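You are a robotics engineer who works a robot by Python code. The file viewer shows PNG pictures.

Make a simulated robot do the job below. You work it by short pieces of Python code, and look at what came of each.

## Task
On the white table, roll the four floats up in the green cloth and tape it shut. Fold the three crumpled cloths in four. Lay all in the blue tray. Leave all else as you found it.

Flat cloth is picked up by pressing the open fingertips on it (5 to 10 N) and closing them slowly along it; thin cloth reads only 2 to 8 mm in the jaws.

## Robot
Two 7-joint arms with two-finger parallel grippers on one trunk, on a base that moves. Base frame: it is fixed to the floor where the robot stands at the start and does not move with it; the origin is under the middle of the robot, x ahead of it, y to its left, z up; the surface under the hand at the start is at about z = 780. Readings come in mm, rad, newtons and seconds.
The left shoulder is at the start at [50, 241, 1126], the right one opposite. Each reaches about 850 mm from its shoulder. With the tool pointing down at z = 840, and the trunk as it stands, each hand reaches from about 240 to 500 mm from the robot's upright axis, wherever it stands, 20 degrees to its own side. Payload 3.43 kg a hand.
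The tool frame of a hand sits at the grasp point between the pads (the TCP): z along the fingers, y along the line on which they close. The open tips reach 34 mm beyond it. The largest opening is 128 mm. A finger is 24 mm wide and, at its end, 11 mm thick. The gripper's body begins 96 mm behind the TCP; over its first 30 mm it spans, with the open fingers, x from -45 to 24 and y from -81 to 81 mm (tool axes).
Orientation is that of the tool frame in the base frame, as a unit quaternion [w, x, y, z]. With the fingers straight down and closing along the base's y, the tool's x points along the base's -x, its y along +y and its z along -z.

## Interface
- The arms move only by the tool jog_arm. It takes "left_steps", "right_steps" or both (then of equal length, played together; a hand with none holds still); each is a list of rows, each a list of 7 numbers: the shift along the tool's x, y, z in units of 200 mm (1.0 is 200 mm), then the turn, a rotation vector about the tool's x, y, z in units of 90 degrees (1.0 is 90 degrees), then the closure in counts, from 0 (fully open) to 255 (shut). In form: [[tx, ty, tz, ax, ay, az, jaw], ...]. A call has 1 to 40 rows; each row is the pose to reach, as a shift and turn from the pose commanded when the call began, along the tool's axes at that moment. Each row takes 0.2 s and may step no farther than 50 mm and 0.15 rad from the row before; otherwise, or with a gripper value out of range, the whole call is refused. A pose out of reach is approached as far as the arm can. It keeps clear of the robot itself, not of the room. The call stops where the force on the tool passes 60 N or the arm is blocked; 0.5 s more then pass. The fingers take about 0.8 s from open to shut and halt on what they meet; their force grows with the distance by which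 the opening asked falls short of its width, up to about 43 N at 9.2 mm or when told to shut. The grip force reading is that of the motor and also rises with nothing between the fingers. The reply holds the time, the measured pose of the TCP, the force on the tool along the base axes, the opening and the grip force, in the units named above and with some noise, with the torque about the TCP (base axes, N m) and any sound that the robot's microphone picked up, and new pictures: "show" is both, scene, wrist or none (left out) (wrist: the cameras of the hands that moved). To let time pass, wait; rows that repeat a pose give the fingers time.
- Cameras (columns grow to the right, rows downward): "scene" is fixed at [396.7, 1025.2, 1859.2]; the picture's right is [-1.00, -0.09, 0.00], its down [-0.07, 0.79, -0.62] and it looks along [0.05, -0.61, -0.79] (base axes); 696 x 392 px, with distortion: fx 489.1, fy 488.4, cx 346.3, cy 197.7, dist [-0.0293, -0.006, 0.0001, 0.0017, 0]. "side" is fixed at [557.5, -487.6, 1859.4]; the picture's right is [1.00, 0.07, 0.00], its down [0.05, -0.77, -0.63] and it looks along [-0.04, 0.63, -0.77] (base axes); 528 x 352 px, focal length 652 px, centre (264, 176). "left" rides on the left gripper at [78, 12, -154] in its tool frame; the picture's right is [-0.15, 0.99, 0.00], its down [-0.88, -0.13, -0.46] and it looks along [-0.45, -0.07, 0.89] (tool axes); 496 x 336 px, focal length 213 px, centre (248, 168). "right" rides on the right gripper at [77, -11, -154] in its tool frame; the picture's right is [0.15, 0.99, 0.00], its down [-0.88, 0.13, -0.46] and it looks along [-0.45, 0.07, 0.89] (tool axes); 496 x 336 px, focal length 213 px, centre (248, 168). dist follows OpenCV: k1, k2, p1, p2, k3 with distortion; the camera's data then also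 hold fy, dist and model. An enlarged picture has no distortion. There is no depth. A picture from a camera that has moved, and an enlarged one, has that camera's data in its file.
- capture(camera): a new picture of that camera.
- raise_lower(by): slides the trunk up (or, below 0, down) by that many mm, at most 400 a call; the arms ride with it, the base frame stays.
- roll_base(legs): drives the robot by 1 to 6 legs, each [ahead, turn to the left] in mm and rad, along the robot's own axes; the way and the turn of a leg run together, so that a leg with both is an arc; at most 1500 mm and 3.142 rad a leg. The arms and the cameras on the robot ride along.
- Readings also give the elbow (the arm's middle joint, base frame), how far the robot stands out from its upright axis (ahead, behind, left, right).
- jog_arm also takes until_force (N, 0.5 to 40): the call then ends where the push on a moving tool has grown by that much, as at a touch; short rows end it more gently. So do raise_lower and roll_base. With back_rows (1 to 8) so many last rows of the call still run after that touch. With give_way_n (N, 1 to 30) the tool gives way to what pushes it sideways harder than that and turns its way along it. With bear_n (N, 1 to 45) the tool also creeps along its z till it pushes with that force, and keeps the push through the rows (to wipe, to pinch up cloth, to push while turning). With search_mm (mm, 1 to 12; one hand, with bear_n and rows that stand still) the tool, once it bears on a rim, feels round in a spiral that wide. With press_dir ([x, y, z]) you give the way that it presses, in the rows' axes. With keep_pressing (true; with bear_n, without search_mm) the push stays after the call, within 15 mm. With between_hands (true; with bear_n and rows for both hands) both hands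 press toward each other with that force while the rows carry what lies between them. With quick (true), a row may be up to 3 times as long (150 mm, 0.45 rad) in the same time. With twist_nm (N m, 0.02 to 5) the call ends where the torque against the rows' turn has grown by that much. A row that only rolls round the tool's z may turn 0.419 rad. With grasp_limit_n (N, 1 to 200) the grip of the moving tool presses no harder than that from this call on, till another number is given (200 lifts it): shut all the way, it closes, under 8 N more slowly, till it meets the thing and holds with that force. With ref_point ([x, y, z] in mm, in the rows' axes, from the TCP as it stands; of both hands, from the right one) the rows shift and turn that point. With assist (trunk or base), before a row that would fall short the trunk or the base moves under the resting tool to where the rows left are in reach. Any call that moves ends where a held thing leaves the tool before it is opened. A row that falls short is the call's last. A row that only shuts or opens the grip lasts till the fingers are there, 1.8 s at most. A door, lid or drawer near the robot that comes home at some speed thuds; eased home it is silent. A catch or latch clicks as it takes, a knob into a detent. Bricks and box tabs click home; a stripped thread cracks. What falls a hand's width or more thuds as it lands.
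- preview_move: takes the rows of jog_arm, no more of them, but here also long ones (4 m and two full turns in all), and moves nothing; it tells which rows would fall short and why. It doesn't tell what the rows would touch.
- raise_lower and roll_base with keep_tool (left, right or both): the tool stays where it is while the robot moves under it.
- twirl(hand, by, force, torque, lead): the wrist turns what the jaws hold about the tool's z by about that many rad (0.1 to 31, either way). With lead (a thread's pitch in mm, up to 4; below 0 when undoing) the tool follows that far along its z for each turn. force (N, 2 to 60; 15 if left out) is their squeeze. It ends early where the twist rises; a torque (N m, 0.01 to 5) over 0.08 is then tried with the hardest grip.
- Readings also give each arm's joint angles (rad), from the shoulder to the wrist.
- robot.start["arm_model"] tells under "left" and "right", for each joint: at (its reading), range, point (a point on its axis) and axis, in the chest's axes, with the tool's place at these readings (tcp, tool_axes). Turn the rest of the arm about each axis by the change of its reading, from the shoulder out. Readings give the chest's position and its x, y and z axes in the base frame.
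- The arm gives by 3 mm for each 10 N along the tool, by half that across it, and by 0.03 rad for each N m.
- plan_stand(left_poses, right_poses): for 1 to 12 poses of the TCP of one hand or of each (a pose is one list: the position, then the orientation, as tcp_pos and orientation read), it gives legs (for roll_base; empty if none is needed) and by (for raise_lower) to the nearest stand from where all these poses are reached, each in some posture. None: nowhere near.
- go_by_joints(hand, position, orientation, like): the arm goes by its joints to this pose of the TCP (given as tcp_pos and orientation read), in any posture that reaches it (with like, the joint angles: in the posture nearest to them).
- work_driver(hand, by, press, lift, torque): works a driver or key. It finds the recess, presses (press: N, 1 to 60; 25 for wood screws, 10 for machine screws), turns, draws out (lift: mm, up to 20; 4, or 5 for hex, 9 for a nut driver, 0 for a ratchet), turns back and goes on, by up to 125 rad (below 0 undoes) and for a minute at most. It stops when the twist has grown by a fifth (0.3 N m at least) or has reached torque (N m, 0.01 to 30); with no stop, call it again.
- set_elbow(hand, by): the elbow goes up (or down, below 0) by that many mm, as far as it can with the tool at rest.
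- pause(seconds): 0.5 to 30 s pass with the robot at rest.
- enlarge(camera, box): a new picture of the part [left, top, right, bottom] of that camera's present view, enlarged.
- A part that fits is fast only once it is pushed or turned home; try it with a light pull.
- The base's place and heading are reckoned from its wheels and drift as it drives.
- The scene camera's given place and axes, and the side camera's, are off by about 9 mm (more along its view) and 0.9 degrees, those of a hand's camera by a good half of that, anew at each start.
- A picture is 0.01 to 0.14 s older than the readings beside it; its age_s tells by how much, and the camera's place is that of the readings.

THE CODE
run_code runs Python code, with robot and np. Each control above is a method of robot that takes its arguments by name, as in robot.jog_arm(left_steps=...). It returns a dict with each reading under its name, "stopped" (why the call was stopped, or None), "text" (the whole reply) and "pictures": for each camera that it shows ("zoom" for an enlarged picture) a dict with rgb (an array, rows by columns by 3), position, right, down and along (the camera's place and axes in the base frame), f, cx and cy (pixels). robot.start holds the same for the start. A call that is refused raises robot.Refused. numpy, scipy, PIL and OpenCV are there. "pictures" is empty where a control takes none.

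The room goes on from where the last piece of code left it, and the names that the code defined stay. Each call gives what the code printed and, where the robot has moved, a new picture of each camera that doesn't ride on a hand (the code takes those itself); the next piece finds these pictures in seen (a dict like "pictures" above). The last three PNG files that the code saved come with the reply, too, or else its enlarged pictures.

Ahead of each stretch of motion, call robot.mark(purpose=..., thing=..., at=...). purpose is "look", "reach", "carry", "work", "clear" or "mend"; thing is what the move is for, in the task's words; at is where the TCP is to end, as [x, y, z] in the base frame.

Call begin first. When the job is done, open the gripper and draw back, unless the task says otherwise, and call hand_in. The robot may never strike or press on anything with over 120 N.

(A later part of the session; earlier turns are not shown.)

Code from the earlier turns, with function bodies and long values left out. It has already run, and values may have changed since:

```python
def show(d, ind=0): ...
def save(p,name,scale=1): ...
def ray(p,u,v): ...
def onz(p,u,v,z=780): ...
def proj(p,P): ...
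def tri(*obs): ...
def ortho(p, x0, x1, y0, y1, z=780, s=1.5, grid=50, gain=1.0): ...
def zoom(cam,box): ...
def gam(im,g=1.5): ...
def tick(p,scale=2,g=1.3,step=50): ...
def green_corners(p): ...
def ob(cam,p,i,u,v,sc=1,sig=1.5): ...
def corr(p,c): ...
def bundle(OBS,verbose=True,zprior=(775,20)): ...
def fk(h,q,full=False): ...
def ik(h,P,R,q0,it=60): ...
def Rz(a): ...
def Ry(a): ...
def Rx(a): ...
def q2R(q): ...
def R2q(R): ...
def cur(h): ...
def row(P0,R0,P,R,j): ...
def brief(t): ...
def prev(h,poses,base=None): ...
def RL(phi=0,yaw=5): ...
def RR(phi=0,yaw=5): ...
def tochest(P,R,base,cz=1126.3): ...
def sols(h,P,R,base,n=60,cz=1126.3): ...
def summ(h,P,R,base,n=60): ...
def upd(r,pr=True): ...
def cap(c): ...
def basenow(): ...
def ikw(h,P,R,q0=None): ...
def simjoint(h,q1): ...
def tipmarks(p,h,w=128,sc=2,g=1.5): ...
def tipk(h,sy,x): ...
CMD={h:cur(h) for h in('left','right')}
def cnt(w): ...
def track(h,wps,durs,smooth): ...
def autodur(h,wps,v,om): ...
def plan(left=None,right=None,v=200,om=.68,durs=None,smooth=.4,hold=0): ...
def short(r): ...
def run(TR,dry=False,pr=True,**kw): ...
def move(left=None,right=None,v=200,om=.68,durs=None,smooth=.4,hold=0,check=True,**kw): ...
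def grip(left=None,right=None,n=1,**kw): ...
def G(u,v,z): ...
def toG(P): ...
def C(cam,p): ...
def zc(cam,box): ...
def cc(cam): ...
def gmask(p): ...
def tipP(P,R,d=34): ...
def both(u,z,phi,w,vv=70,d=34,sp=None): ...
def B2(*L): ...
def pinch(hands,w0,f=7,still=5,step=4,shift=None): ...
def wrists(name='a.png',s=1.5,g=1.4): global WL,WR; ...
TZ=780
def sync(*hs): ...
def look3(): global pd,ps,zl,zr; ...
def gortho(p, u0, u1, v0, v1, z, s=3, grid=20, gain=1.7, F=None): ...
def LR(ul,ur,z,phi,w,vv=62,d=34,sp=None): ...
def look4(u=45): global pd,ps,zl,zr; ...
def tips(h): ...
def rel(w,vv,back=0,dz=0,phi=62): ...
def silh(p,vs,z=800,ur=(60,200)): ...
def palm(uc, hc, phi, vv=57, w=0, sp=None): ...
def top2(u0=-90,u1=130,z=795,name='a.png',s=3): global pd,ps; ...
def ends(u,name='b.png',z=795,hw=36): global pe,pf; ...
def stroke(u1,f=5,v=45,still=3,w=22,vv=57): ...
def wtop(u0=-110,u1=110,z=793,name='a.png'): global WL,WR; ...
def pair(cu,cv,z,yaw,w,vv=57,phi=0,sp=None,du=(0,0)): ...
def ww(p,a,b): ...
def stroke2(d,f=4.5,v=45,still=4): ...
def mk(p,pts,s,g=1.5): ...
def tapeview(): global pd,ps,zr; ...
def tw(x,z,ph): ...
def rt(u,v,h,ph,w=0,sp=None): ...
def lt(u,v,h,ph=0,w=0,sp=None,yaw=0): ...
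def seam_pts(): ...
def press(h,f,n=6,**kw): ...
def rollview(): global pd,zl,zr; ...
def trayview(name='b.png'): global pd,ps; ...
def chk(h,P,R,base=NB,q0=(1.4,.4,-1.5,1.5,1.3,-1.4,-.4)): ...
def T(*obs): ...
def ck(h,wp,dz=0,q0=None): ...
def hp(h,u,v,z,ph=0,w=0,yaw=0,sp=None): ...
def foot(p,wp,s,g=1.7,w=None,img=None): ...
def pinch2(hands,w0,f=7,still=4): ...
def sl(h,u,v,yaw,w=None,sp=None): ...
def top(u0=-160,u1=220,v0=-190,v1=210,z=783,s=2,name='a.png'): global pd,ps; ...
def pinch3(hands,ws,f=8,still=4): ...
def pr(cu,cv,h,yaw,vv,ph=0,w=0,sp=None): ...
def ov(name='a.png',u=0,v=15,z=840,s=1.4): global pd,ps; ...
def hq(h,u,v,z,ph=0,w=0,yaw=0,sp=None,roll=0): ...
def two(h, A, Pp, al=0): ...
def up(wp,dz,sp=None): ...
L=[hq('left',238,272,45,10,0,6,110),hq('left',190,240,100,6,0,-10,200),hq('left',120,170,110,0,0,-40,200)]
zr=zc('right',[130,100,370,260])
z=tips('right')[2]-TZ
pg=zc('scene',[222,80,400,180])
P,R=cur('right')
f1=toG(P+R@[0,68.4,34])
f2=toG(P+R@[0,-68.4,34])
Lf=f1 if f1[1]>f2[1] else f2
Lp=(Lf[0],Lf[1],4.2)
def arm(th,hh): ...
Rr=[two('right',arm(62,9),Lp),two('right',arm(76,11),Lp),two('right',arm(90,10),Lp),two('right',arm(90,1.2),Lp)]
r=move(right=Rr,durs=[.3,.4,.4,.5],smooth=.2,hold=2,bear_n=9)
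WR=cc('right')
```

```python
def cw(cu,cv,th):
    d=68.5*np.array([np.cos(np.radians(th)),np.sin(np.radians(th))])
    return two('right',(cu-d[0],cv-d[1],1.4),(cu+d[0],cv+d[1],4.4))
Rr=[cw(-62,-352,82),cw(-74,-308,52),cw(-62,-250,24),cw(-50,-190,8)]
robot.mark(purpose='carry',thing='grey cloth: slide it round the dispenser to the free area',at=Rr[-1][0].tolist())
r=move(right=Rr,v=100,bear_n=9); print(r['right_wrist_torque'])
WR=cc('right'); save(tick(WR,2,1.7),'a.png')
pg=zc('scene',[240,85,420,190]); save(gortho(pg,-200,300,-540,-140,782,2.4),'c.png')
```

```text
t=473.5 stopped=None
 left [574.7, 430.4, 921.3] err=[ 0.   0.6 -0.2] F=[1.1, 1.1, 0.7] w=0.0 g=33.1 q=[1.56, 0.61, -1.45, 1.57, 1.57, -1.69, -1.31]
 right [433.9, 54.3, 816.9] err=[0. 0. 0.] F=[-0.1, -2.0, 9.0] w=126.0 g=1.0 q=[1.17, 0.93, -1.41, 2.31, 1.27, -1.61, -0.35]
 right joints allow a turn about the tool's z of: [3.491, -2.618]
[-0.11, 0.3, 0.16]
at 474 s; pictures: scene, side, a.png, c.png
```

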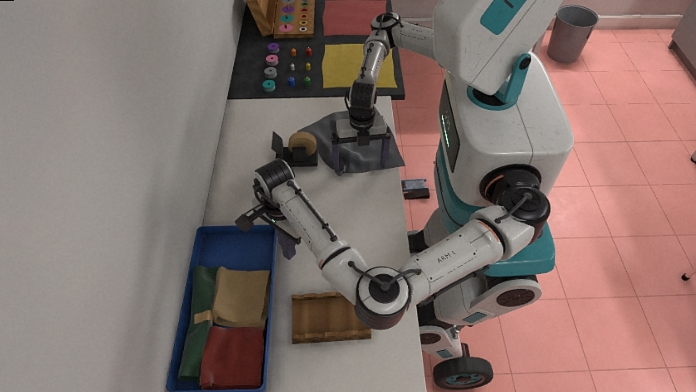

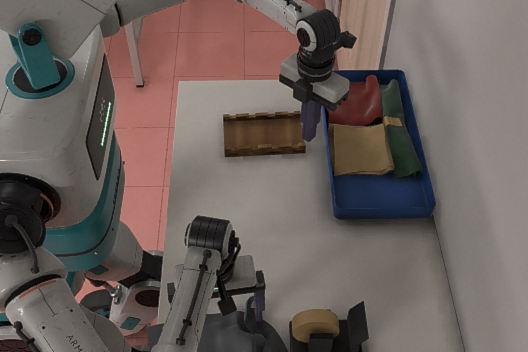

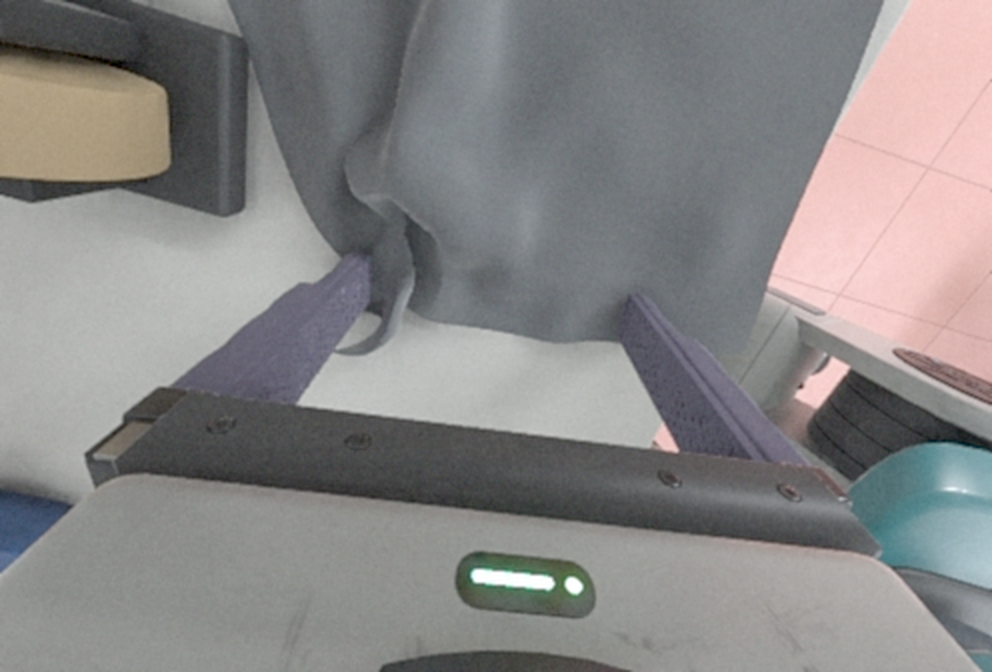

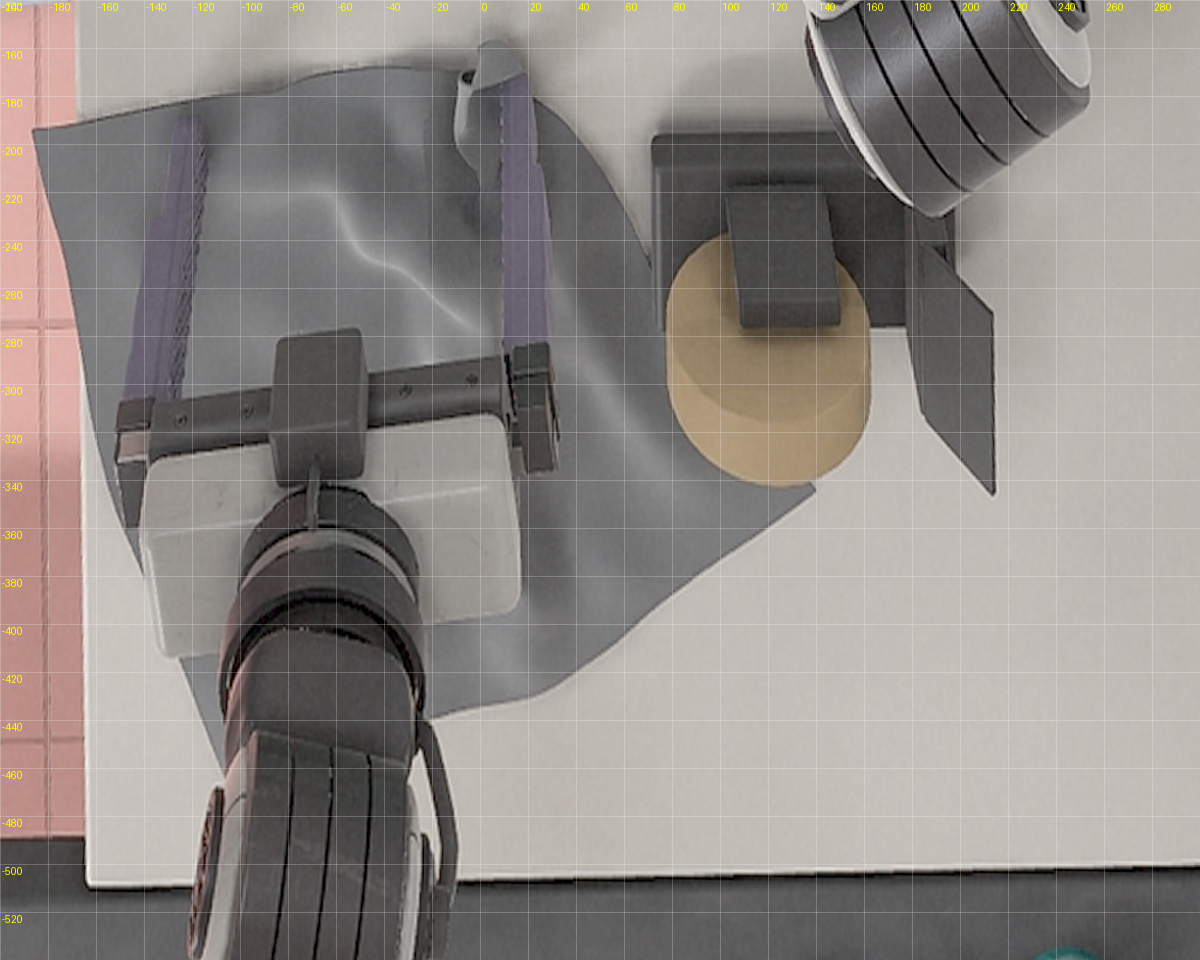

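```python
Rr=[cw(-48,-110,4),cw(-24,-35,0)]
robot.mark(purpose='carry',thing='grey cloth: slide it to the free area',at=Rr[-1][0].tolist())
r=move(right=Rr,v=110,bear_n=9)
top(-200,200,-380,20); WR=cc('right'); save(tick(WR,2,1.7),'b.png')
```

```text
t=476.1 stopped=None
 left [574.7, 430.2, 921.4] err=[ 0.   0.4 -0.1] F=[1.6, 0.6, 1.3] w=0.0 g=33.4 q=[1.56, 0.61, -1.45, 1.57, 1.57, -1.69, -1.31]
 right [447.9, 213.1, 816.9] err=[0. 0. 0.] F=[-1.6, -2.9, 9.4] w=126.0 g=0.1 q=[1.19, 0.36, -1.42, 1.97, 1.23, -1.71, -0.0]
 right joints allow a turn about the tool's z of: [3.142, -2.967]
at 477 s; pictures: scene, side, a.png, b.png
```

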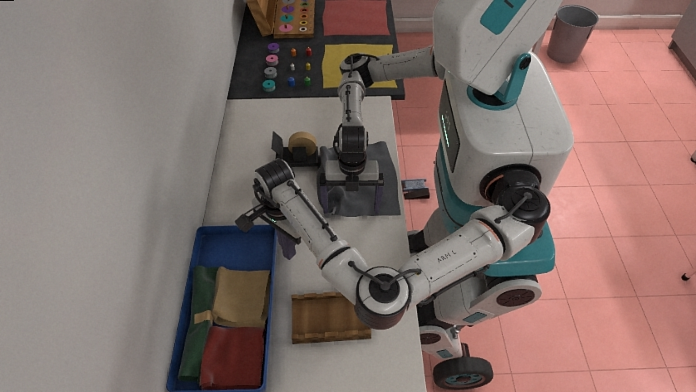

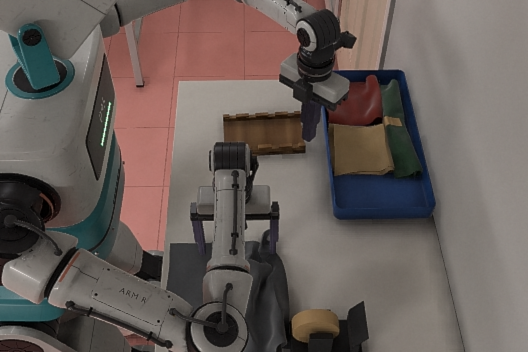

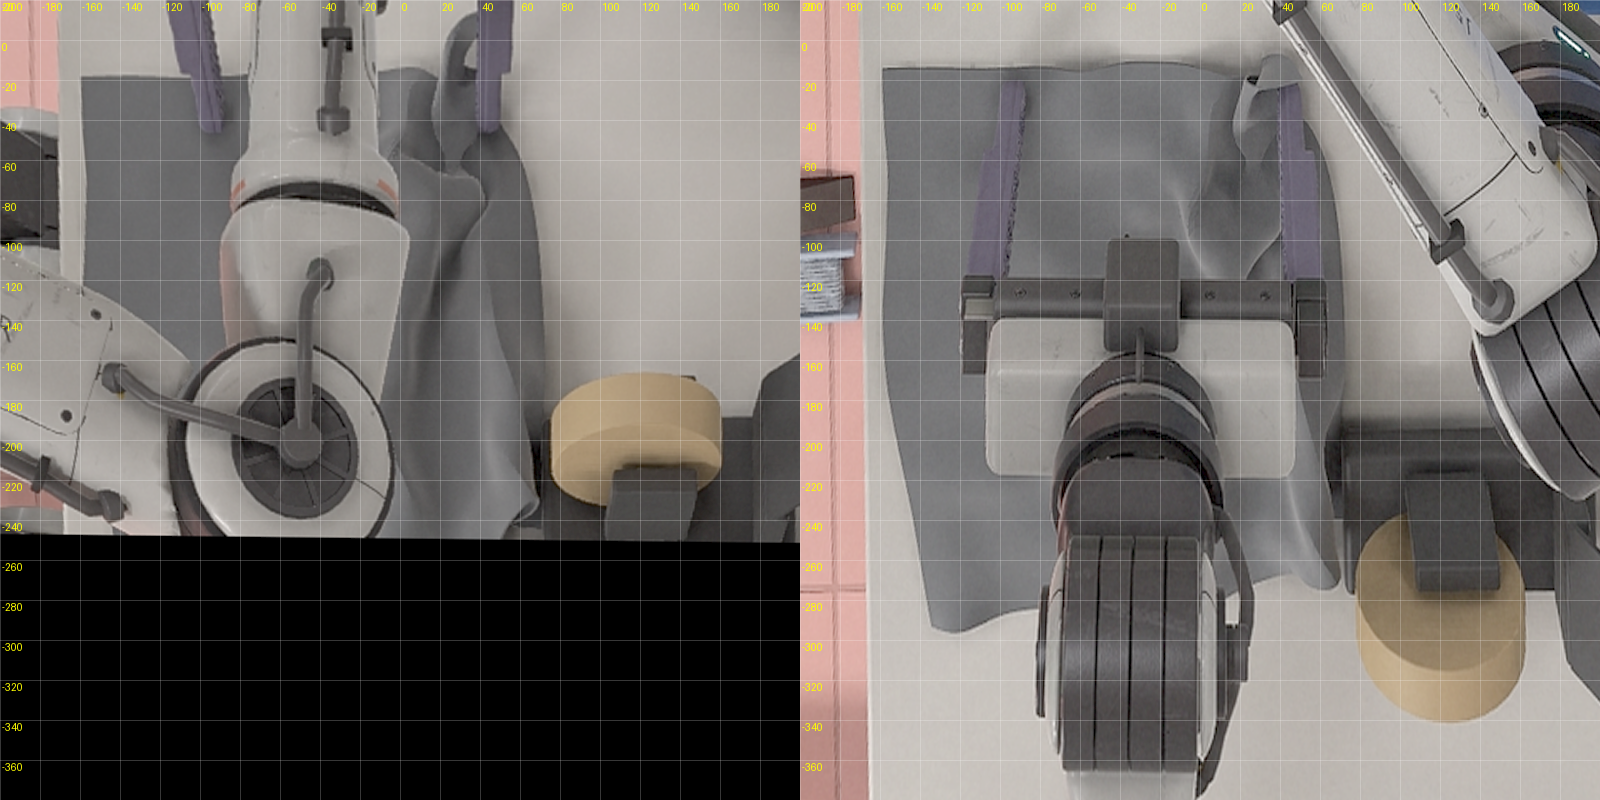

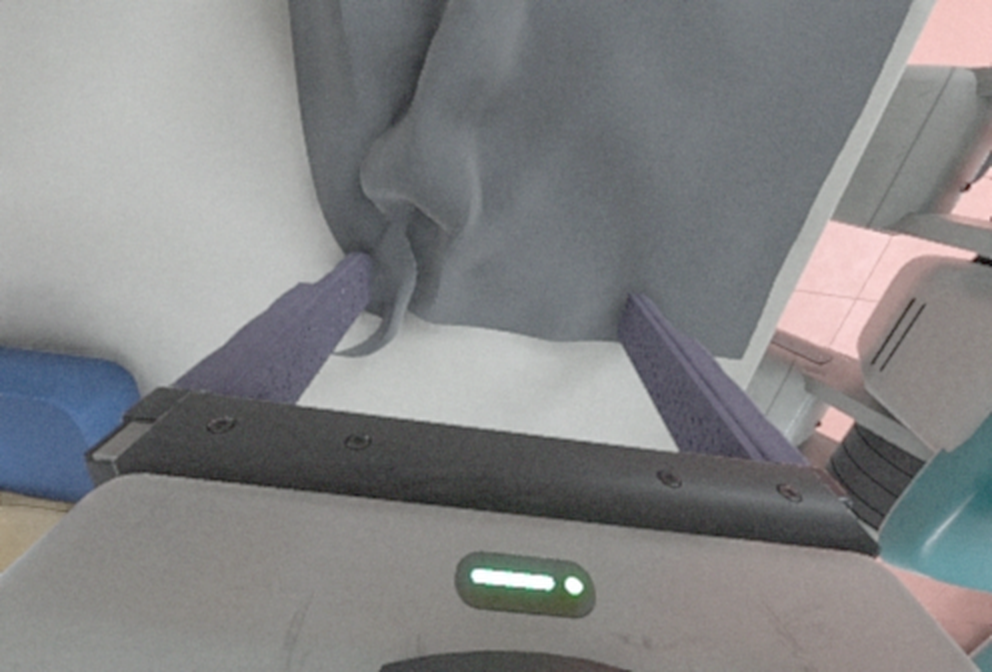

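```python
Rr=[hq('right',-24,-35,50,0,126,0,110),hq('right',-95,-32,58,0,40,0,130),hq('right',-116,-31,36,0,0,0,80),hq('right',-116,-31,24,0,0,0,60)]
L=[hq('left',115,140,108,0,0,-48),hq('left',95,50,95,0,0,-70),hq('left',75,0,75,0,0,-85),hq('left',70,-10,68,0,0,-85)]
robot.mark(purpose='reach',thing='leading corners of the grey cloth',at=L[-1][0].tolist())
r=move(left=L,right=Rr); sync()
wrists('b.png',1.5,1.7)
zl=zc('left',[200,100,400,240]); save(tick(zl,2,1.9),'a.png')
pd=zc('side',[235,220,325,352]); save(tick(pd,2,2),'c.png')
```

```text
t=479.0 stopped=None
 left [539.7, 245.8, 881.1] err=[ 0.4 -0.1 -0.9] F=[0.7, -0.3, 1.1] w=0.0 g=32.9 q=[1.51, 0.18, -1.5, 1.52, 1.5, -1.62, -1.72]
 right [355.6, 209.2, 834.3] err=[-0.3  0.5 -3.7] F=[-1.4, 1.1, 1.4] w=0.0 g=33.4 q=[1.3, 0.31, -1.54, 2.25, 1.31, -1.7, 0.37]
 left joints allow a turn about the tool's z of: [1.222, -4.712]
 right joints allow a turn about the tool's z of: [2.618, -3.316]
at 479 s; pictures: scene, side, b.png, a.png, c.png
```

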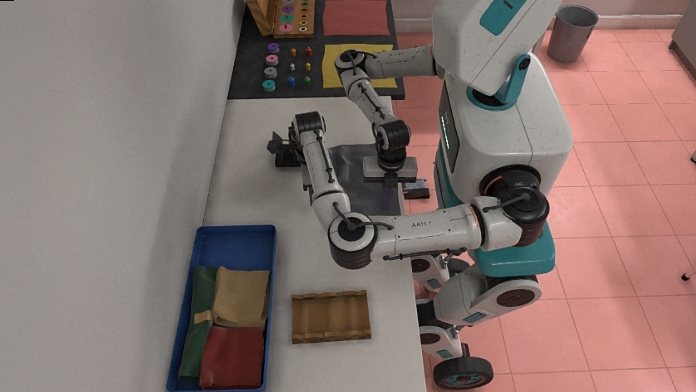

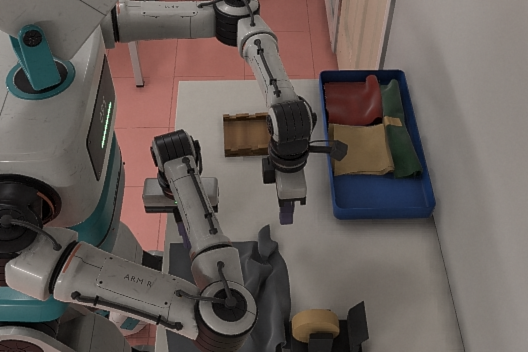

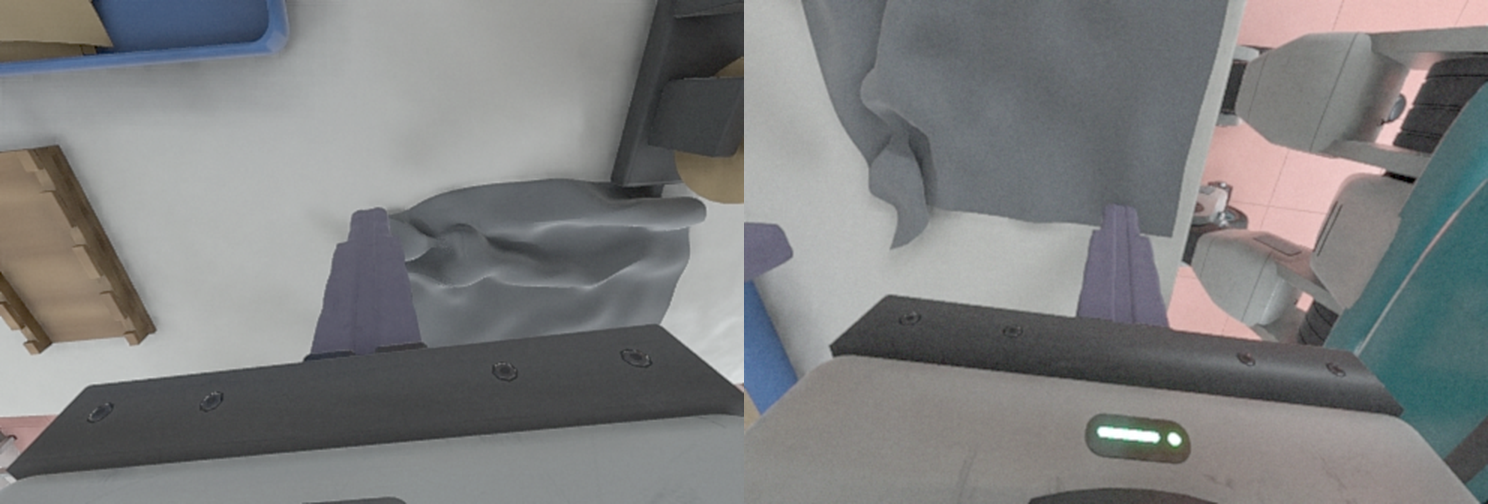

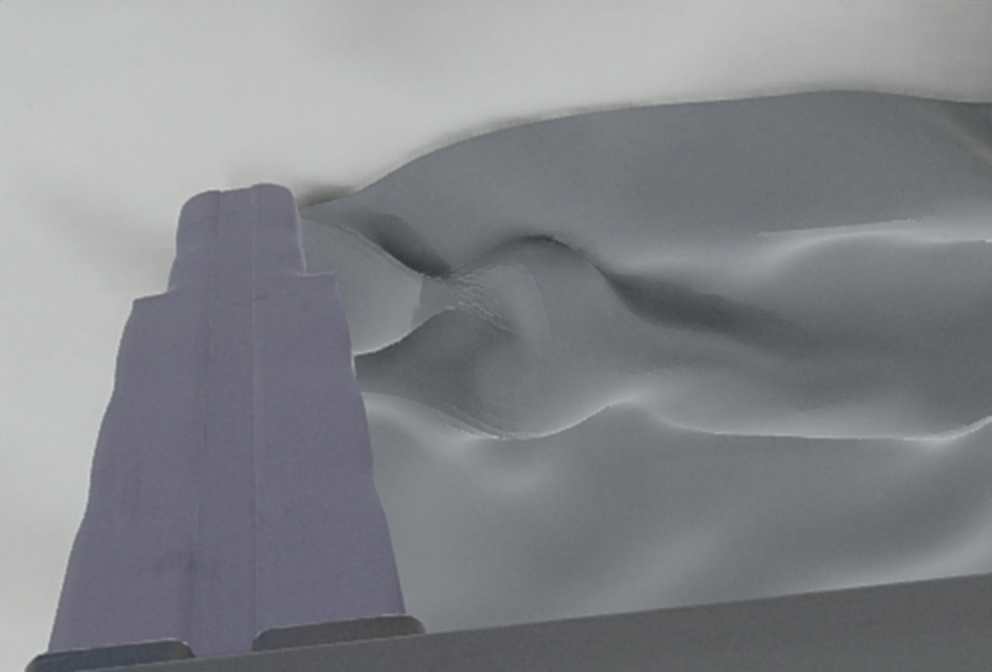

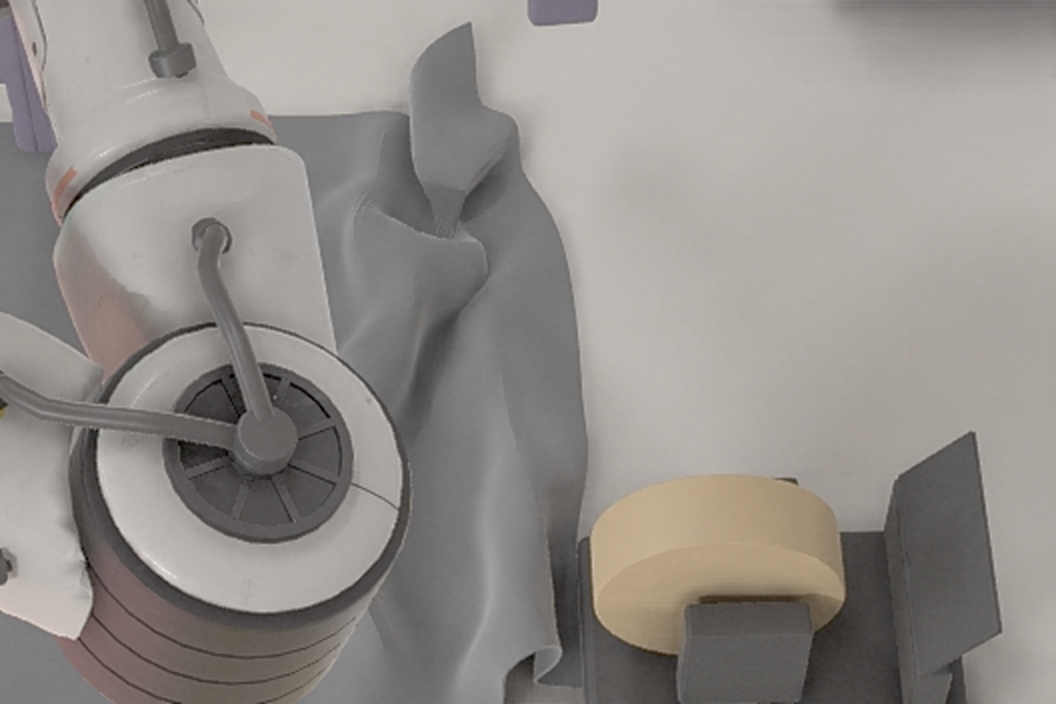

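```python
z3=zc('right',[60,85,170,175]); save(tick(z3,2,2.1),'a.png')
ps=zc('scene',[315,195,365,225]); save(tick(ps,1.5,2.1),'b.png')
def W15(x,y): return (WR,(x-744)/1.5*2,y/1.5*2)
print('tip',T((pd,470,22),W15(892,248)))
print('side edge 1',T((pd,482,105),W15(897,212)))
print('side edge 2',T((pd,517,125),W15(870,188)))
print('lead top',T((pd,411,85),W15(928,218)))
```

```text
tip (array([37.5, 11.5, 22.5]), [1.0, 1.0])
side edge 1 (array([42.2, -9.6,  2.5]), [1.4, 1.4])
side edge 2 (array([ 54.3, -25.6,   9.2]), [0.7, 0.7])
lead top (array([ 15.1, -10.9,  13.7]), [1.2, 1.2])
at 479 s; pictures: a.png, b.png
```

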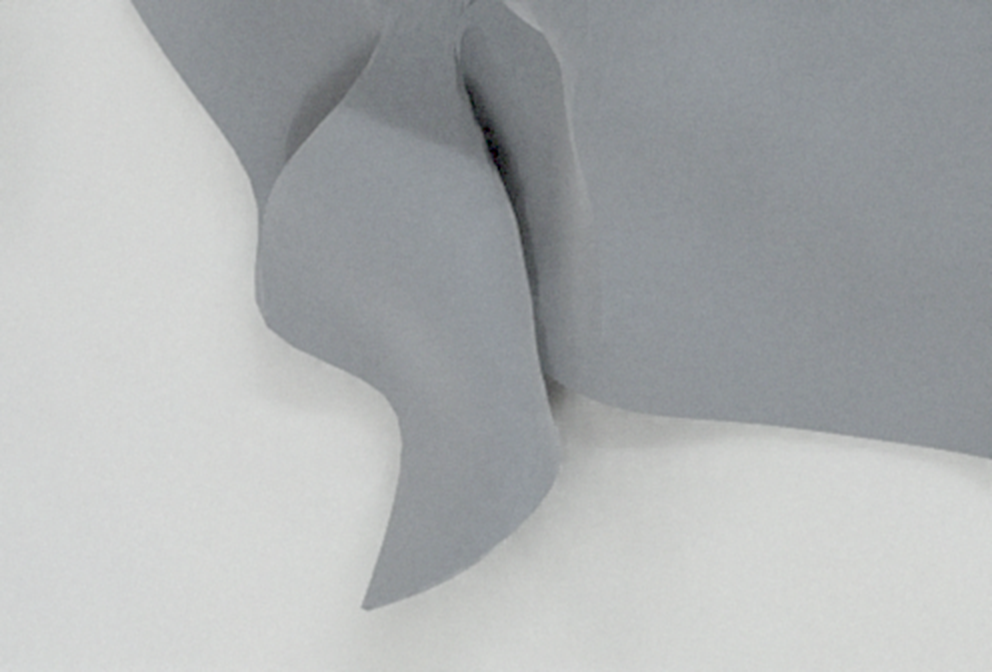

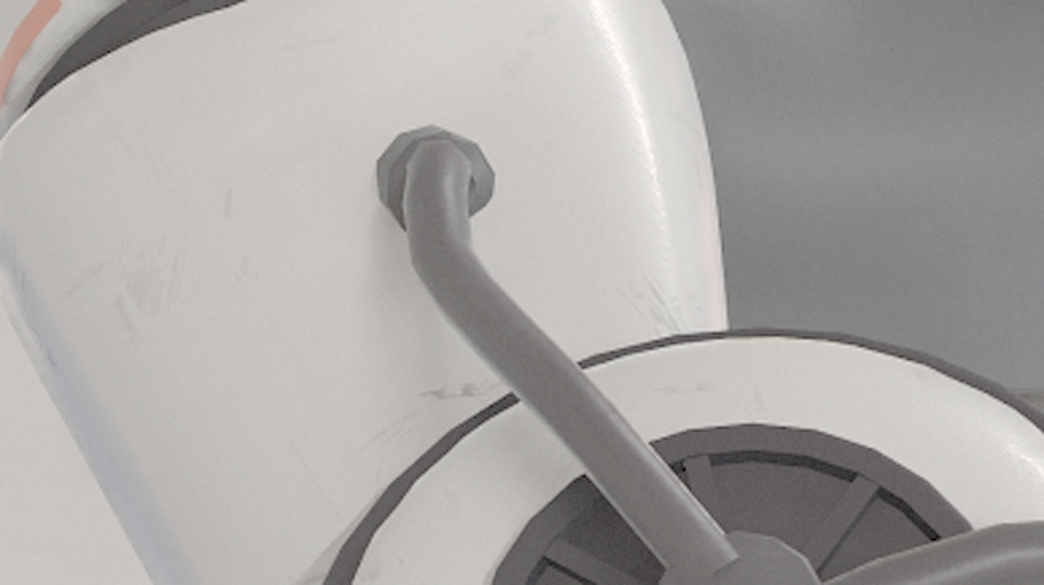

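```python
robot.mark(purpose='reach',thing='leading corners of the grey cloth',at=hq('left',34,3,2,0,0,-75)[0].tolist())
r=move(left=[hq('left',36,-14,38,0,0,-76,110),hq('left',33,-8,18,0,0,-75,60),hq('left',34,3,3,0,0,-75,50)],right=[hq('right',-116,-31,18,0,0,0),hq('right',-116,-31,10,0,0,0),hq('right',-116,-31,3,0,0,0)],smooth=.2,pr=False)
r=run({h:[(*CMD[h],0)]*3 for h in('left','right')},bear_n=7)
zl=zc('left',[180,90,340,200]); z3=zc('right',[50,85,200,185]); save(np.concatenate([tick(zl,1.5,1.9),tick(z3,1.5,2)],1),'a.png')
```

```text
t=481.7 stopped=None
 left [502.5, 255.8, 815.9] err=[0. 0. 0.] F=[1.4, 1.4, 6.9] w=0.0 g=32.8 q=[1.4, 0.25, -1.6, 1.67, 1.41, -1.52, -1.46]
 right [355.8, 208.2, 815.9] err=[0. 0. 0.] F=[0.0, 0.3, 6.9] w=0.0 g=33.4 q=[1.26, 0.32, -1.58, 2.22, 1.27, -1.66, 0.33]
 left_mean force: [1.32, 0.89, 4.45]
 right_mean force: [-0.22, 0.31, 4.5]
 left joints allow a turn about the tool's z of: [1.571, -4.538]
 right joints allow a turn about the tool's z of: [2.793, -3.316]
at 482 s; pictures: scene, side, a.png
```

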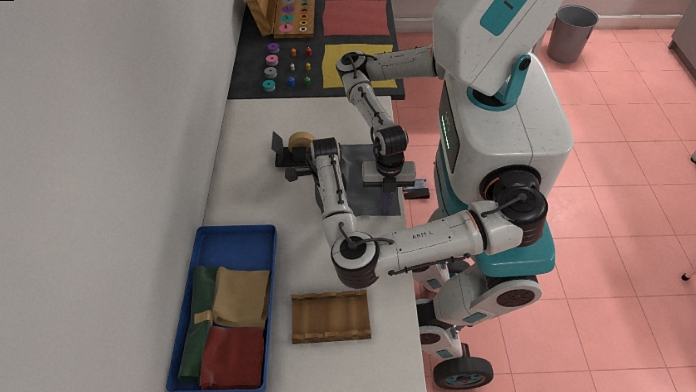

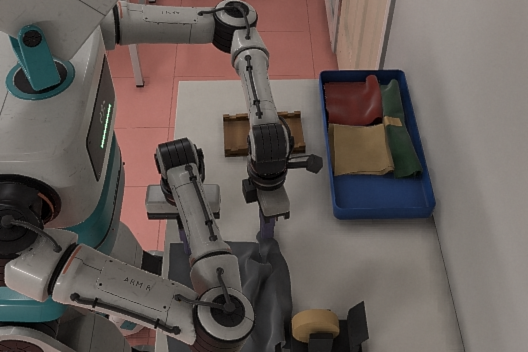

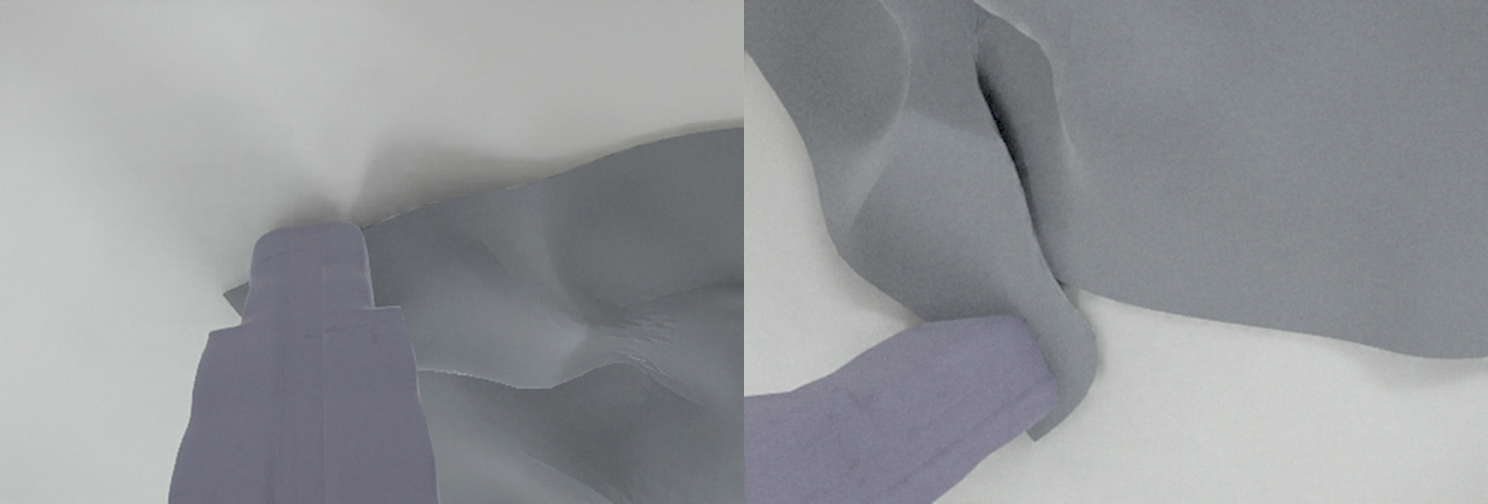

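```python
L=[hq('left',52,62,2,0,0,-86),hq('left',95,108,2,0,0,-100),hq('left',138,142,2,0,0,-112)]
Rr=[hq('right',-112,42,2,0,0,2),hq('right',-102,100,2,0,0,2),hq('right',-87,140,2,0,0,0)]
robot.mark(purpose='work',thing='grey cloth: slide it to the free area and spread it',at=L[-1][0].tolist())
r=move(left=L,right=Rr,durs=[.7,.75,.7],bear_n=7)
top(); wrists('b.png',1.5,1.7)
```

```text
t=484.7 stopped=None
 left [593.0, 402.2, 815.5] err=[0. 0. 0.] F=[-0.8, 0.4, 5.0] w=0.0 g=33.6 q=[1.43, 0.51, -1.58, 1.47, 1.46, -1.47, -2.58]
 right [369.3, 381.4, 815.9] err=[0. 0. 0.] F=[-0.9, -2.2, 6.0] w=0.0 g=33.6 q=[1.27, -0.22, -1.55, 1.57, 1.28, -1.66, 0.22]
 left joints allow a turn about the tool's z of: [0.349, -5.585]
 right joints allow a turn about the tool's z of: [2.618, -3.142]
at 485 s; pictures: scene, side, a.png, b.png
```

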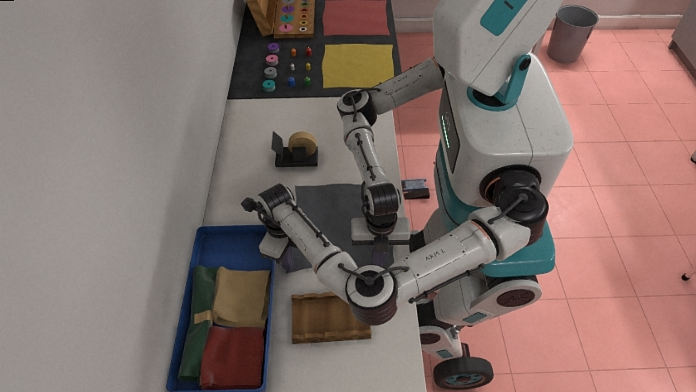

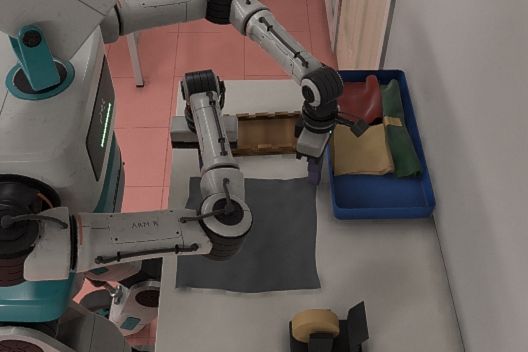

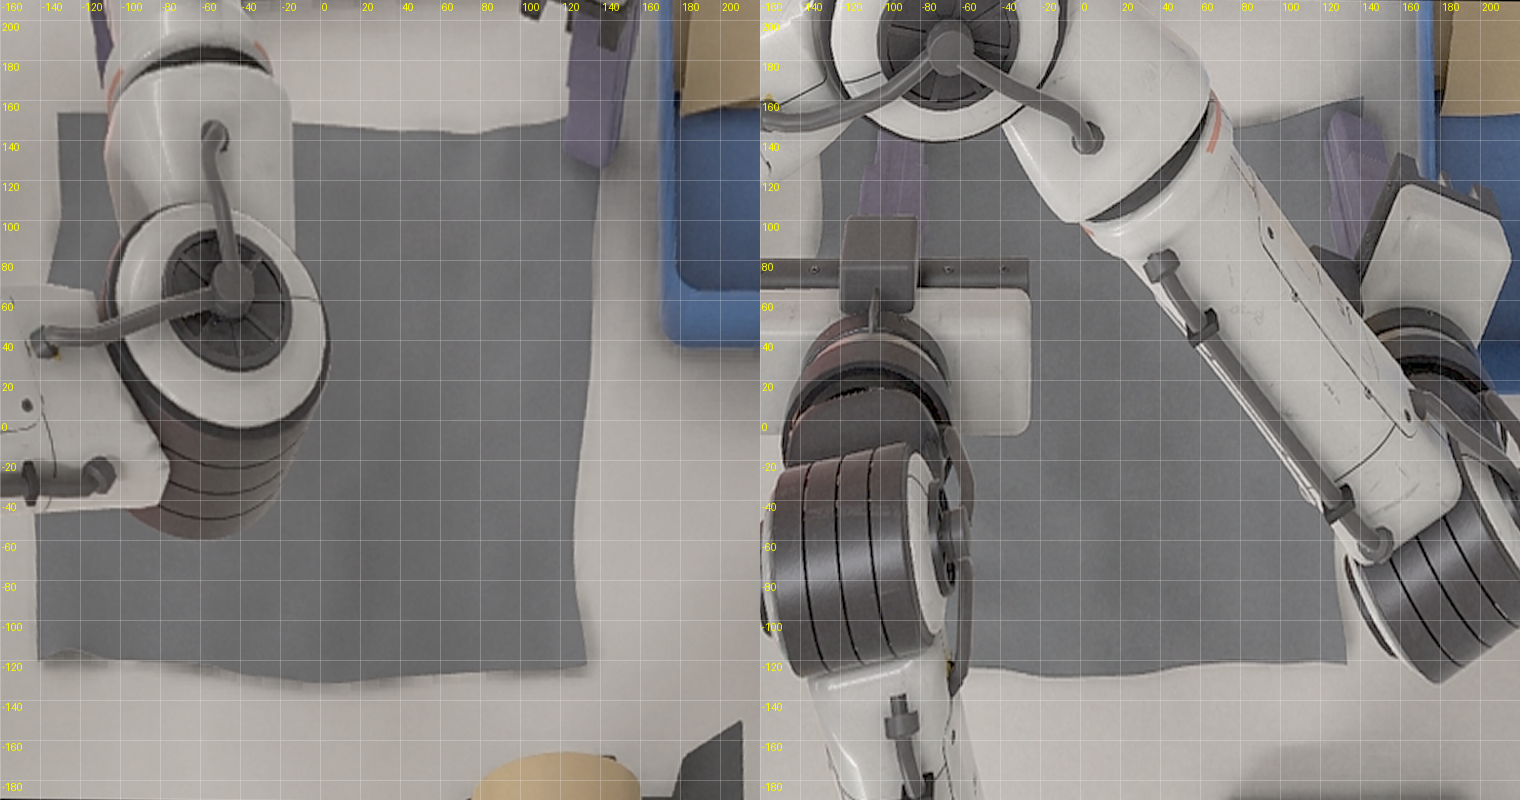

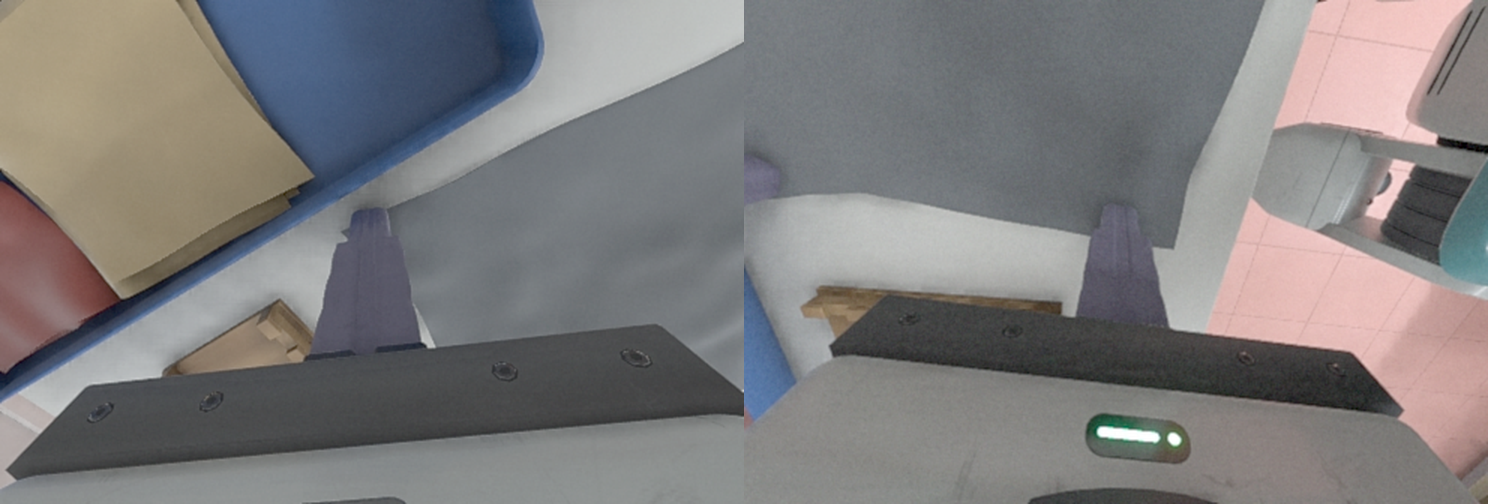

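```python
L=[hq('left',138,142,25,0,0,-110,100),hq('left',120,142,55,0,20,-75),hq('left',55,138,60,0,44,-28),hq('left',5.5,135,45,0,44,-2)]
Rr=[hq('right',-87,140,25,0,0,0,100),hq('right',-75,20,60,0,20,0),hq('right',-25,-95,60,0,44,-1),hq('right',-4,-117,45,0,44,-2)]
robot.mark(purpose='reach',thing='middles of the side edges of the grey cloth',at=L[-1][0].tolist())
r=move(left=L,right=Rr,om=.72); sync()
WL=cc('left'); WR=cc('right')
save(np.concatenate([gortho(WL,-160,180,40,180,782,3),gortho(WR,-160,180,-170,-30,782,3)],0),'c.png')
```

```text
t=488.5 stopped=None
 left [462.9, 384.8, 855.8] err=[ 0.5  0.1 -3.2] F=[1.3, 0.3, 1.2] w=44.0 g=0.1 q=[1.44, 0.69, -1.52, 2.05, 1.46, -1.6, -0.26]
 right [476.5, 133.6, 855.6] err=[ 1.6  0.8 -3.4] F=[-0.4, 2.5, 0.8] w=44.0 g=0.0 q=[1.32, 0.63, -1.4, 2.06, 1.41, -1.69, -0.12]
 left joints allow a turn about the tool's z of: [2.618, -3.316]
 right joints allow a turn about the tool's z of: [3.142, -2.793]
at 489 s; pictures: scene, side, c.png
```

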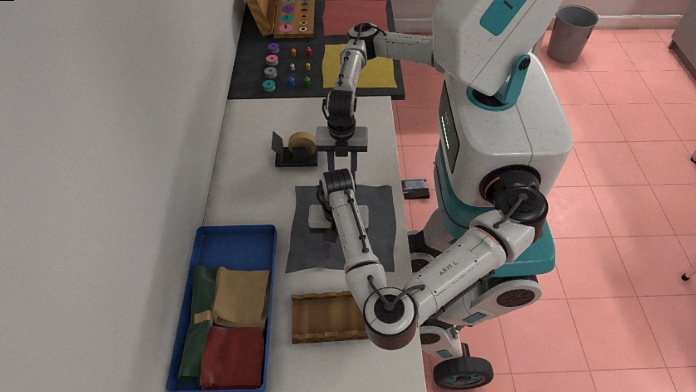

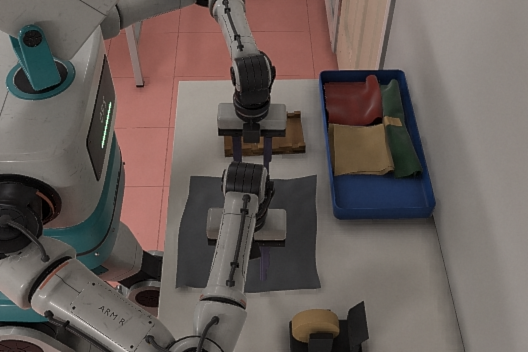

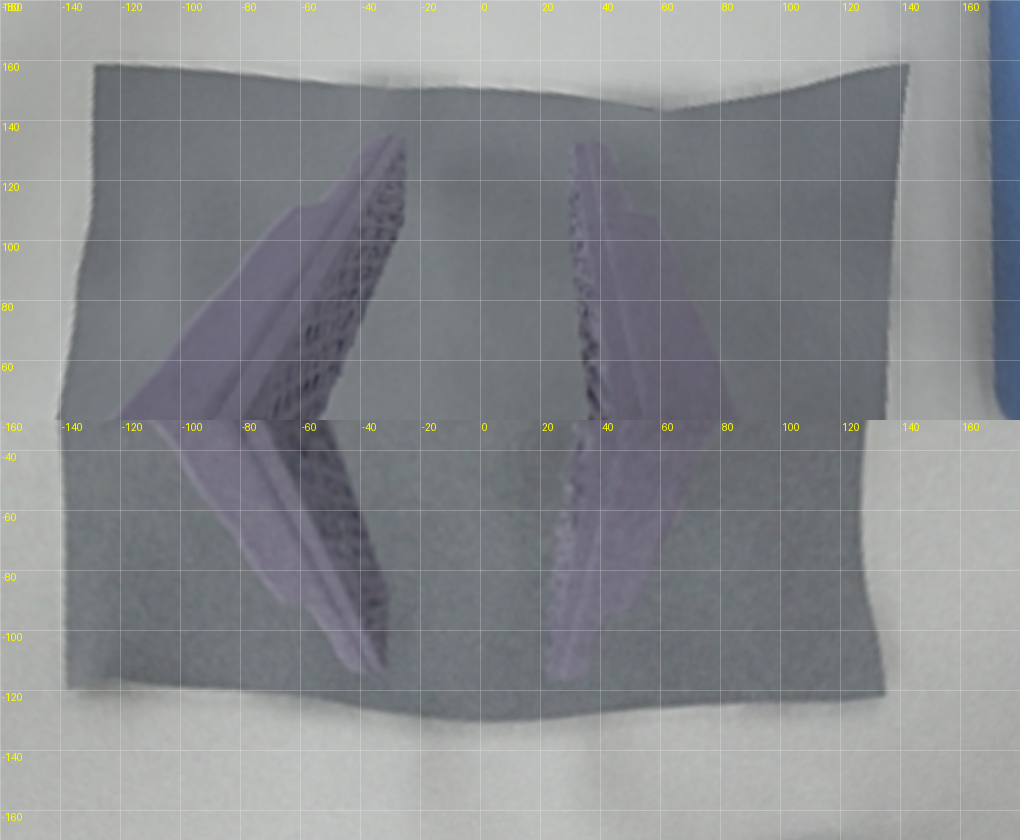

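```python
a=hp('left',8,137,3,0,44,-2,70); b=hp('right',-2,-117,3,0,44,-2,70)
robot.mark(purpose='reach',thing='middles of the side edges of the grey cloth',at=a[0].tolist())
r=move(left=[hp('left',8,137,20,0,44,-2,110),a],right=[hp('right',-2,-117,20,0,44,-2,110),b],smooth=.3,pr=False)
r=pinch3(['left','right'],[34,22,12,0])
WL=cc('left'); WR=cc('right')
save(np.concatenate([gortho(WL,-160,180,40,180,782,3),gortho(WR,-160,180,-170,-30,782,3)],0),'c.png')
if min(r['left_width'],r['right_width'])>1.2:
    W=[pr(-2,10,45,-1.8,127.1,0,0,110),pr(-42,10,126,0,127.2,0,0,160),pr(-62,10,140,0,127.2,-2,0,90)]
    robot.mark(purpose='work',thing='grey cloth: first fold',at=W[-1][0][0].tolist())
    r=move(**B2(*W)); sync()
    z2=zc('left',[190,80,310,170]); z3=zc('right',[190,80,310,170]); save(np.concatenate([tick(z2,1.5,1.8),tick(z3,1.5,1.8)],1),'b.png')
```

```text
t=497.7 stopped=None
 left [465.4, 386.5, 815.6] err=[0. 0. 0.] F=[0.8, 1.5, 7.3] w=3.0 g=7.6 q=[1.36, 0.69, -1.56, 2.02, 1.37, -1.53, -0.29]
 right [476.6, 133.8, 816.1] err=[0. 0. 0.] F=[0.5, -0.8, 8.2] w=3.0 g=8.2 q=[1.25, 0.63, -1.45, 2.04, 1.31, -1.62, -0.13]
 left_mean force: [0.73, 1.0, 7.71]
 right_mean force: [0.33, -0.33, 7.88]
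 left joints allow a turn about the tool's z of: [2.618, -3.316]
 right joints allow a turn about the tool's z of: [3.316, -2.793]
t=500.0 stopped=None
 left [396.9, 382.1, 951.0] err=[ 0.7  1.  -3. ] F=[2.5, -0.5, 0.1] w=3.0 g=7.7 q=[1.6, 0.73, -1.34, 2.24, 1.78, -1.75, -0.05]
 right [419.2, 126.8, 952.0] err=[ 0.8 -0.9 -2. ] F=[-0.4, 0.2, 0.0] w=3.0 g=8.4 q=[1.62, 0.65, -1.35, 2.22, 1.79, -1.74, 0.03]
 left joints allow a turn about the tool's z of: [2.967, -3.142]
 right joints allow a turn about the tool's z of: [2.967, -2.967]
at 500 s; pictures: scene, side, c.png, b.png
```

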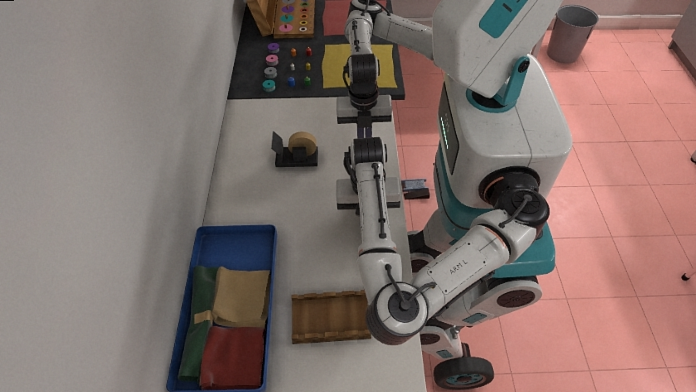

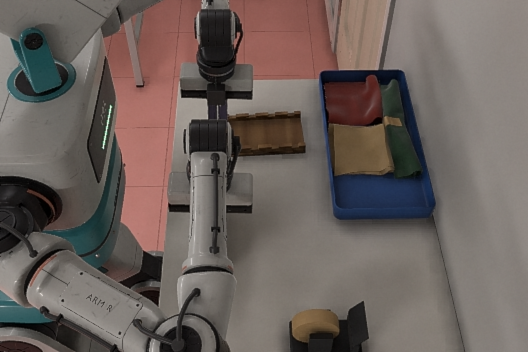

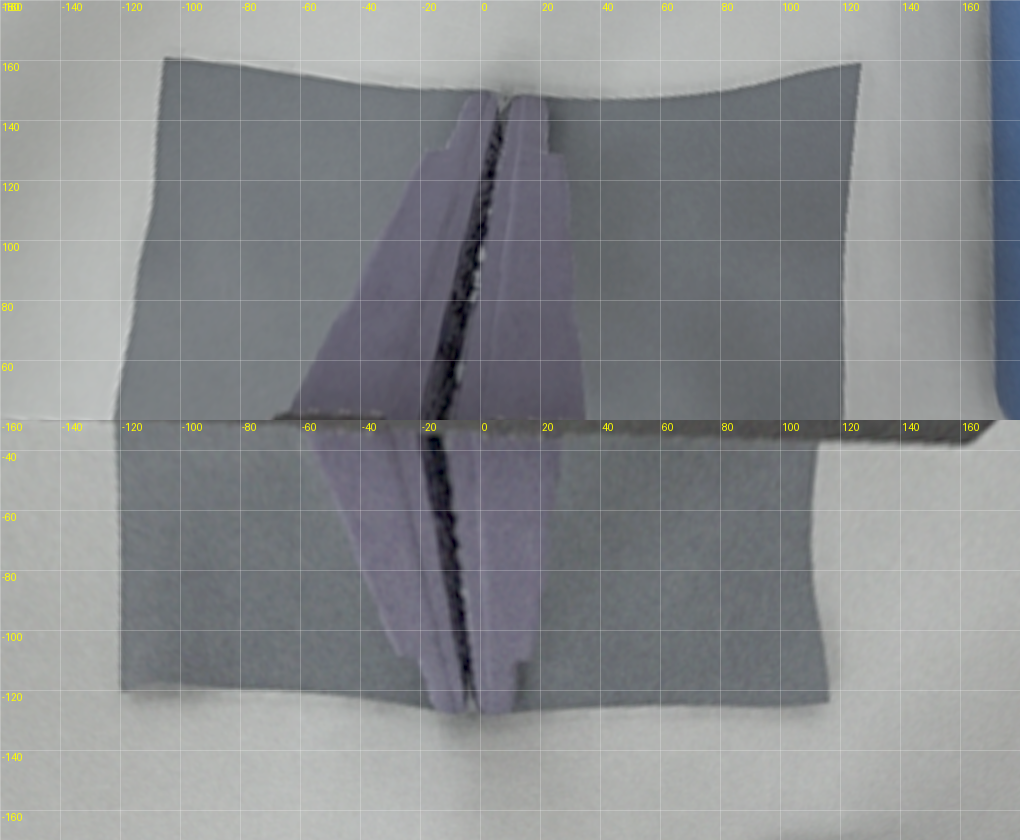

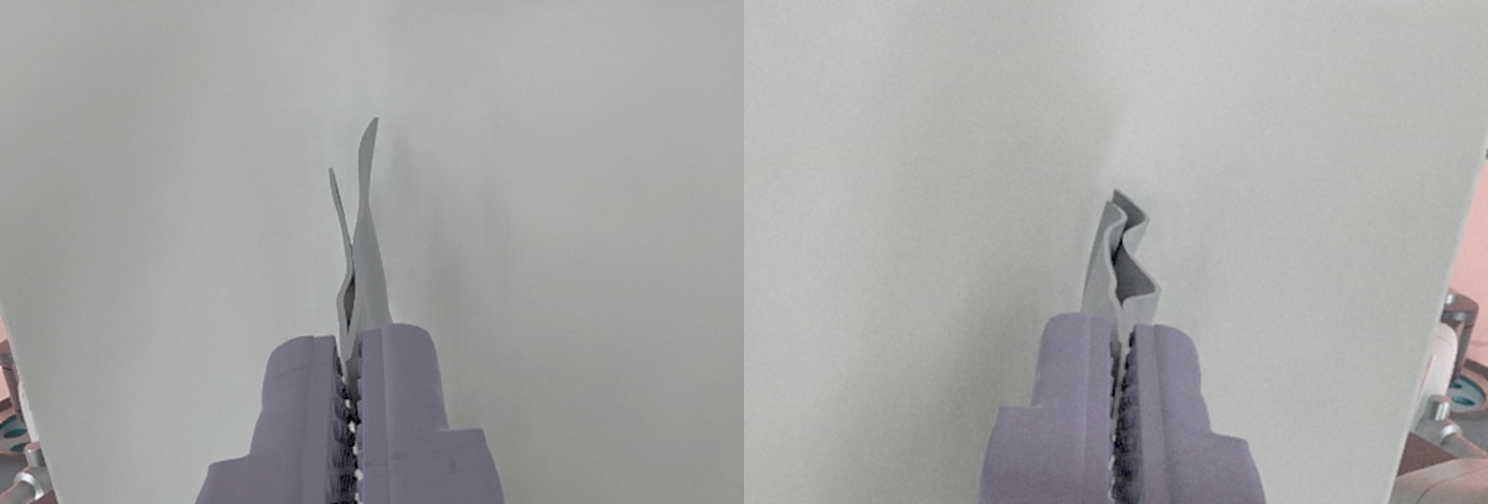

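```python
print(tips('left'),tips('right'))
```

```text
[-61.28 138.   917.02] [ -61.3  -117.98  918.02]
at 500 s; pictures: none, as the robot has not moved
```

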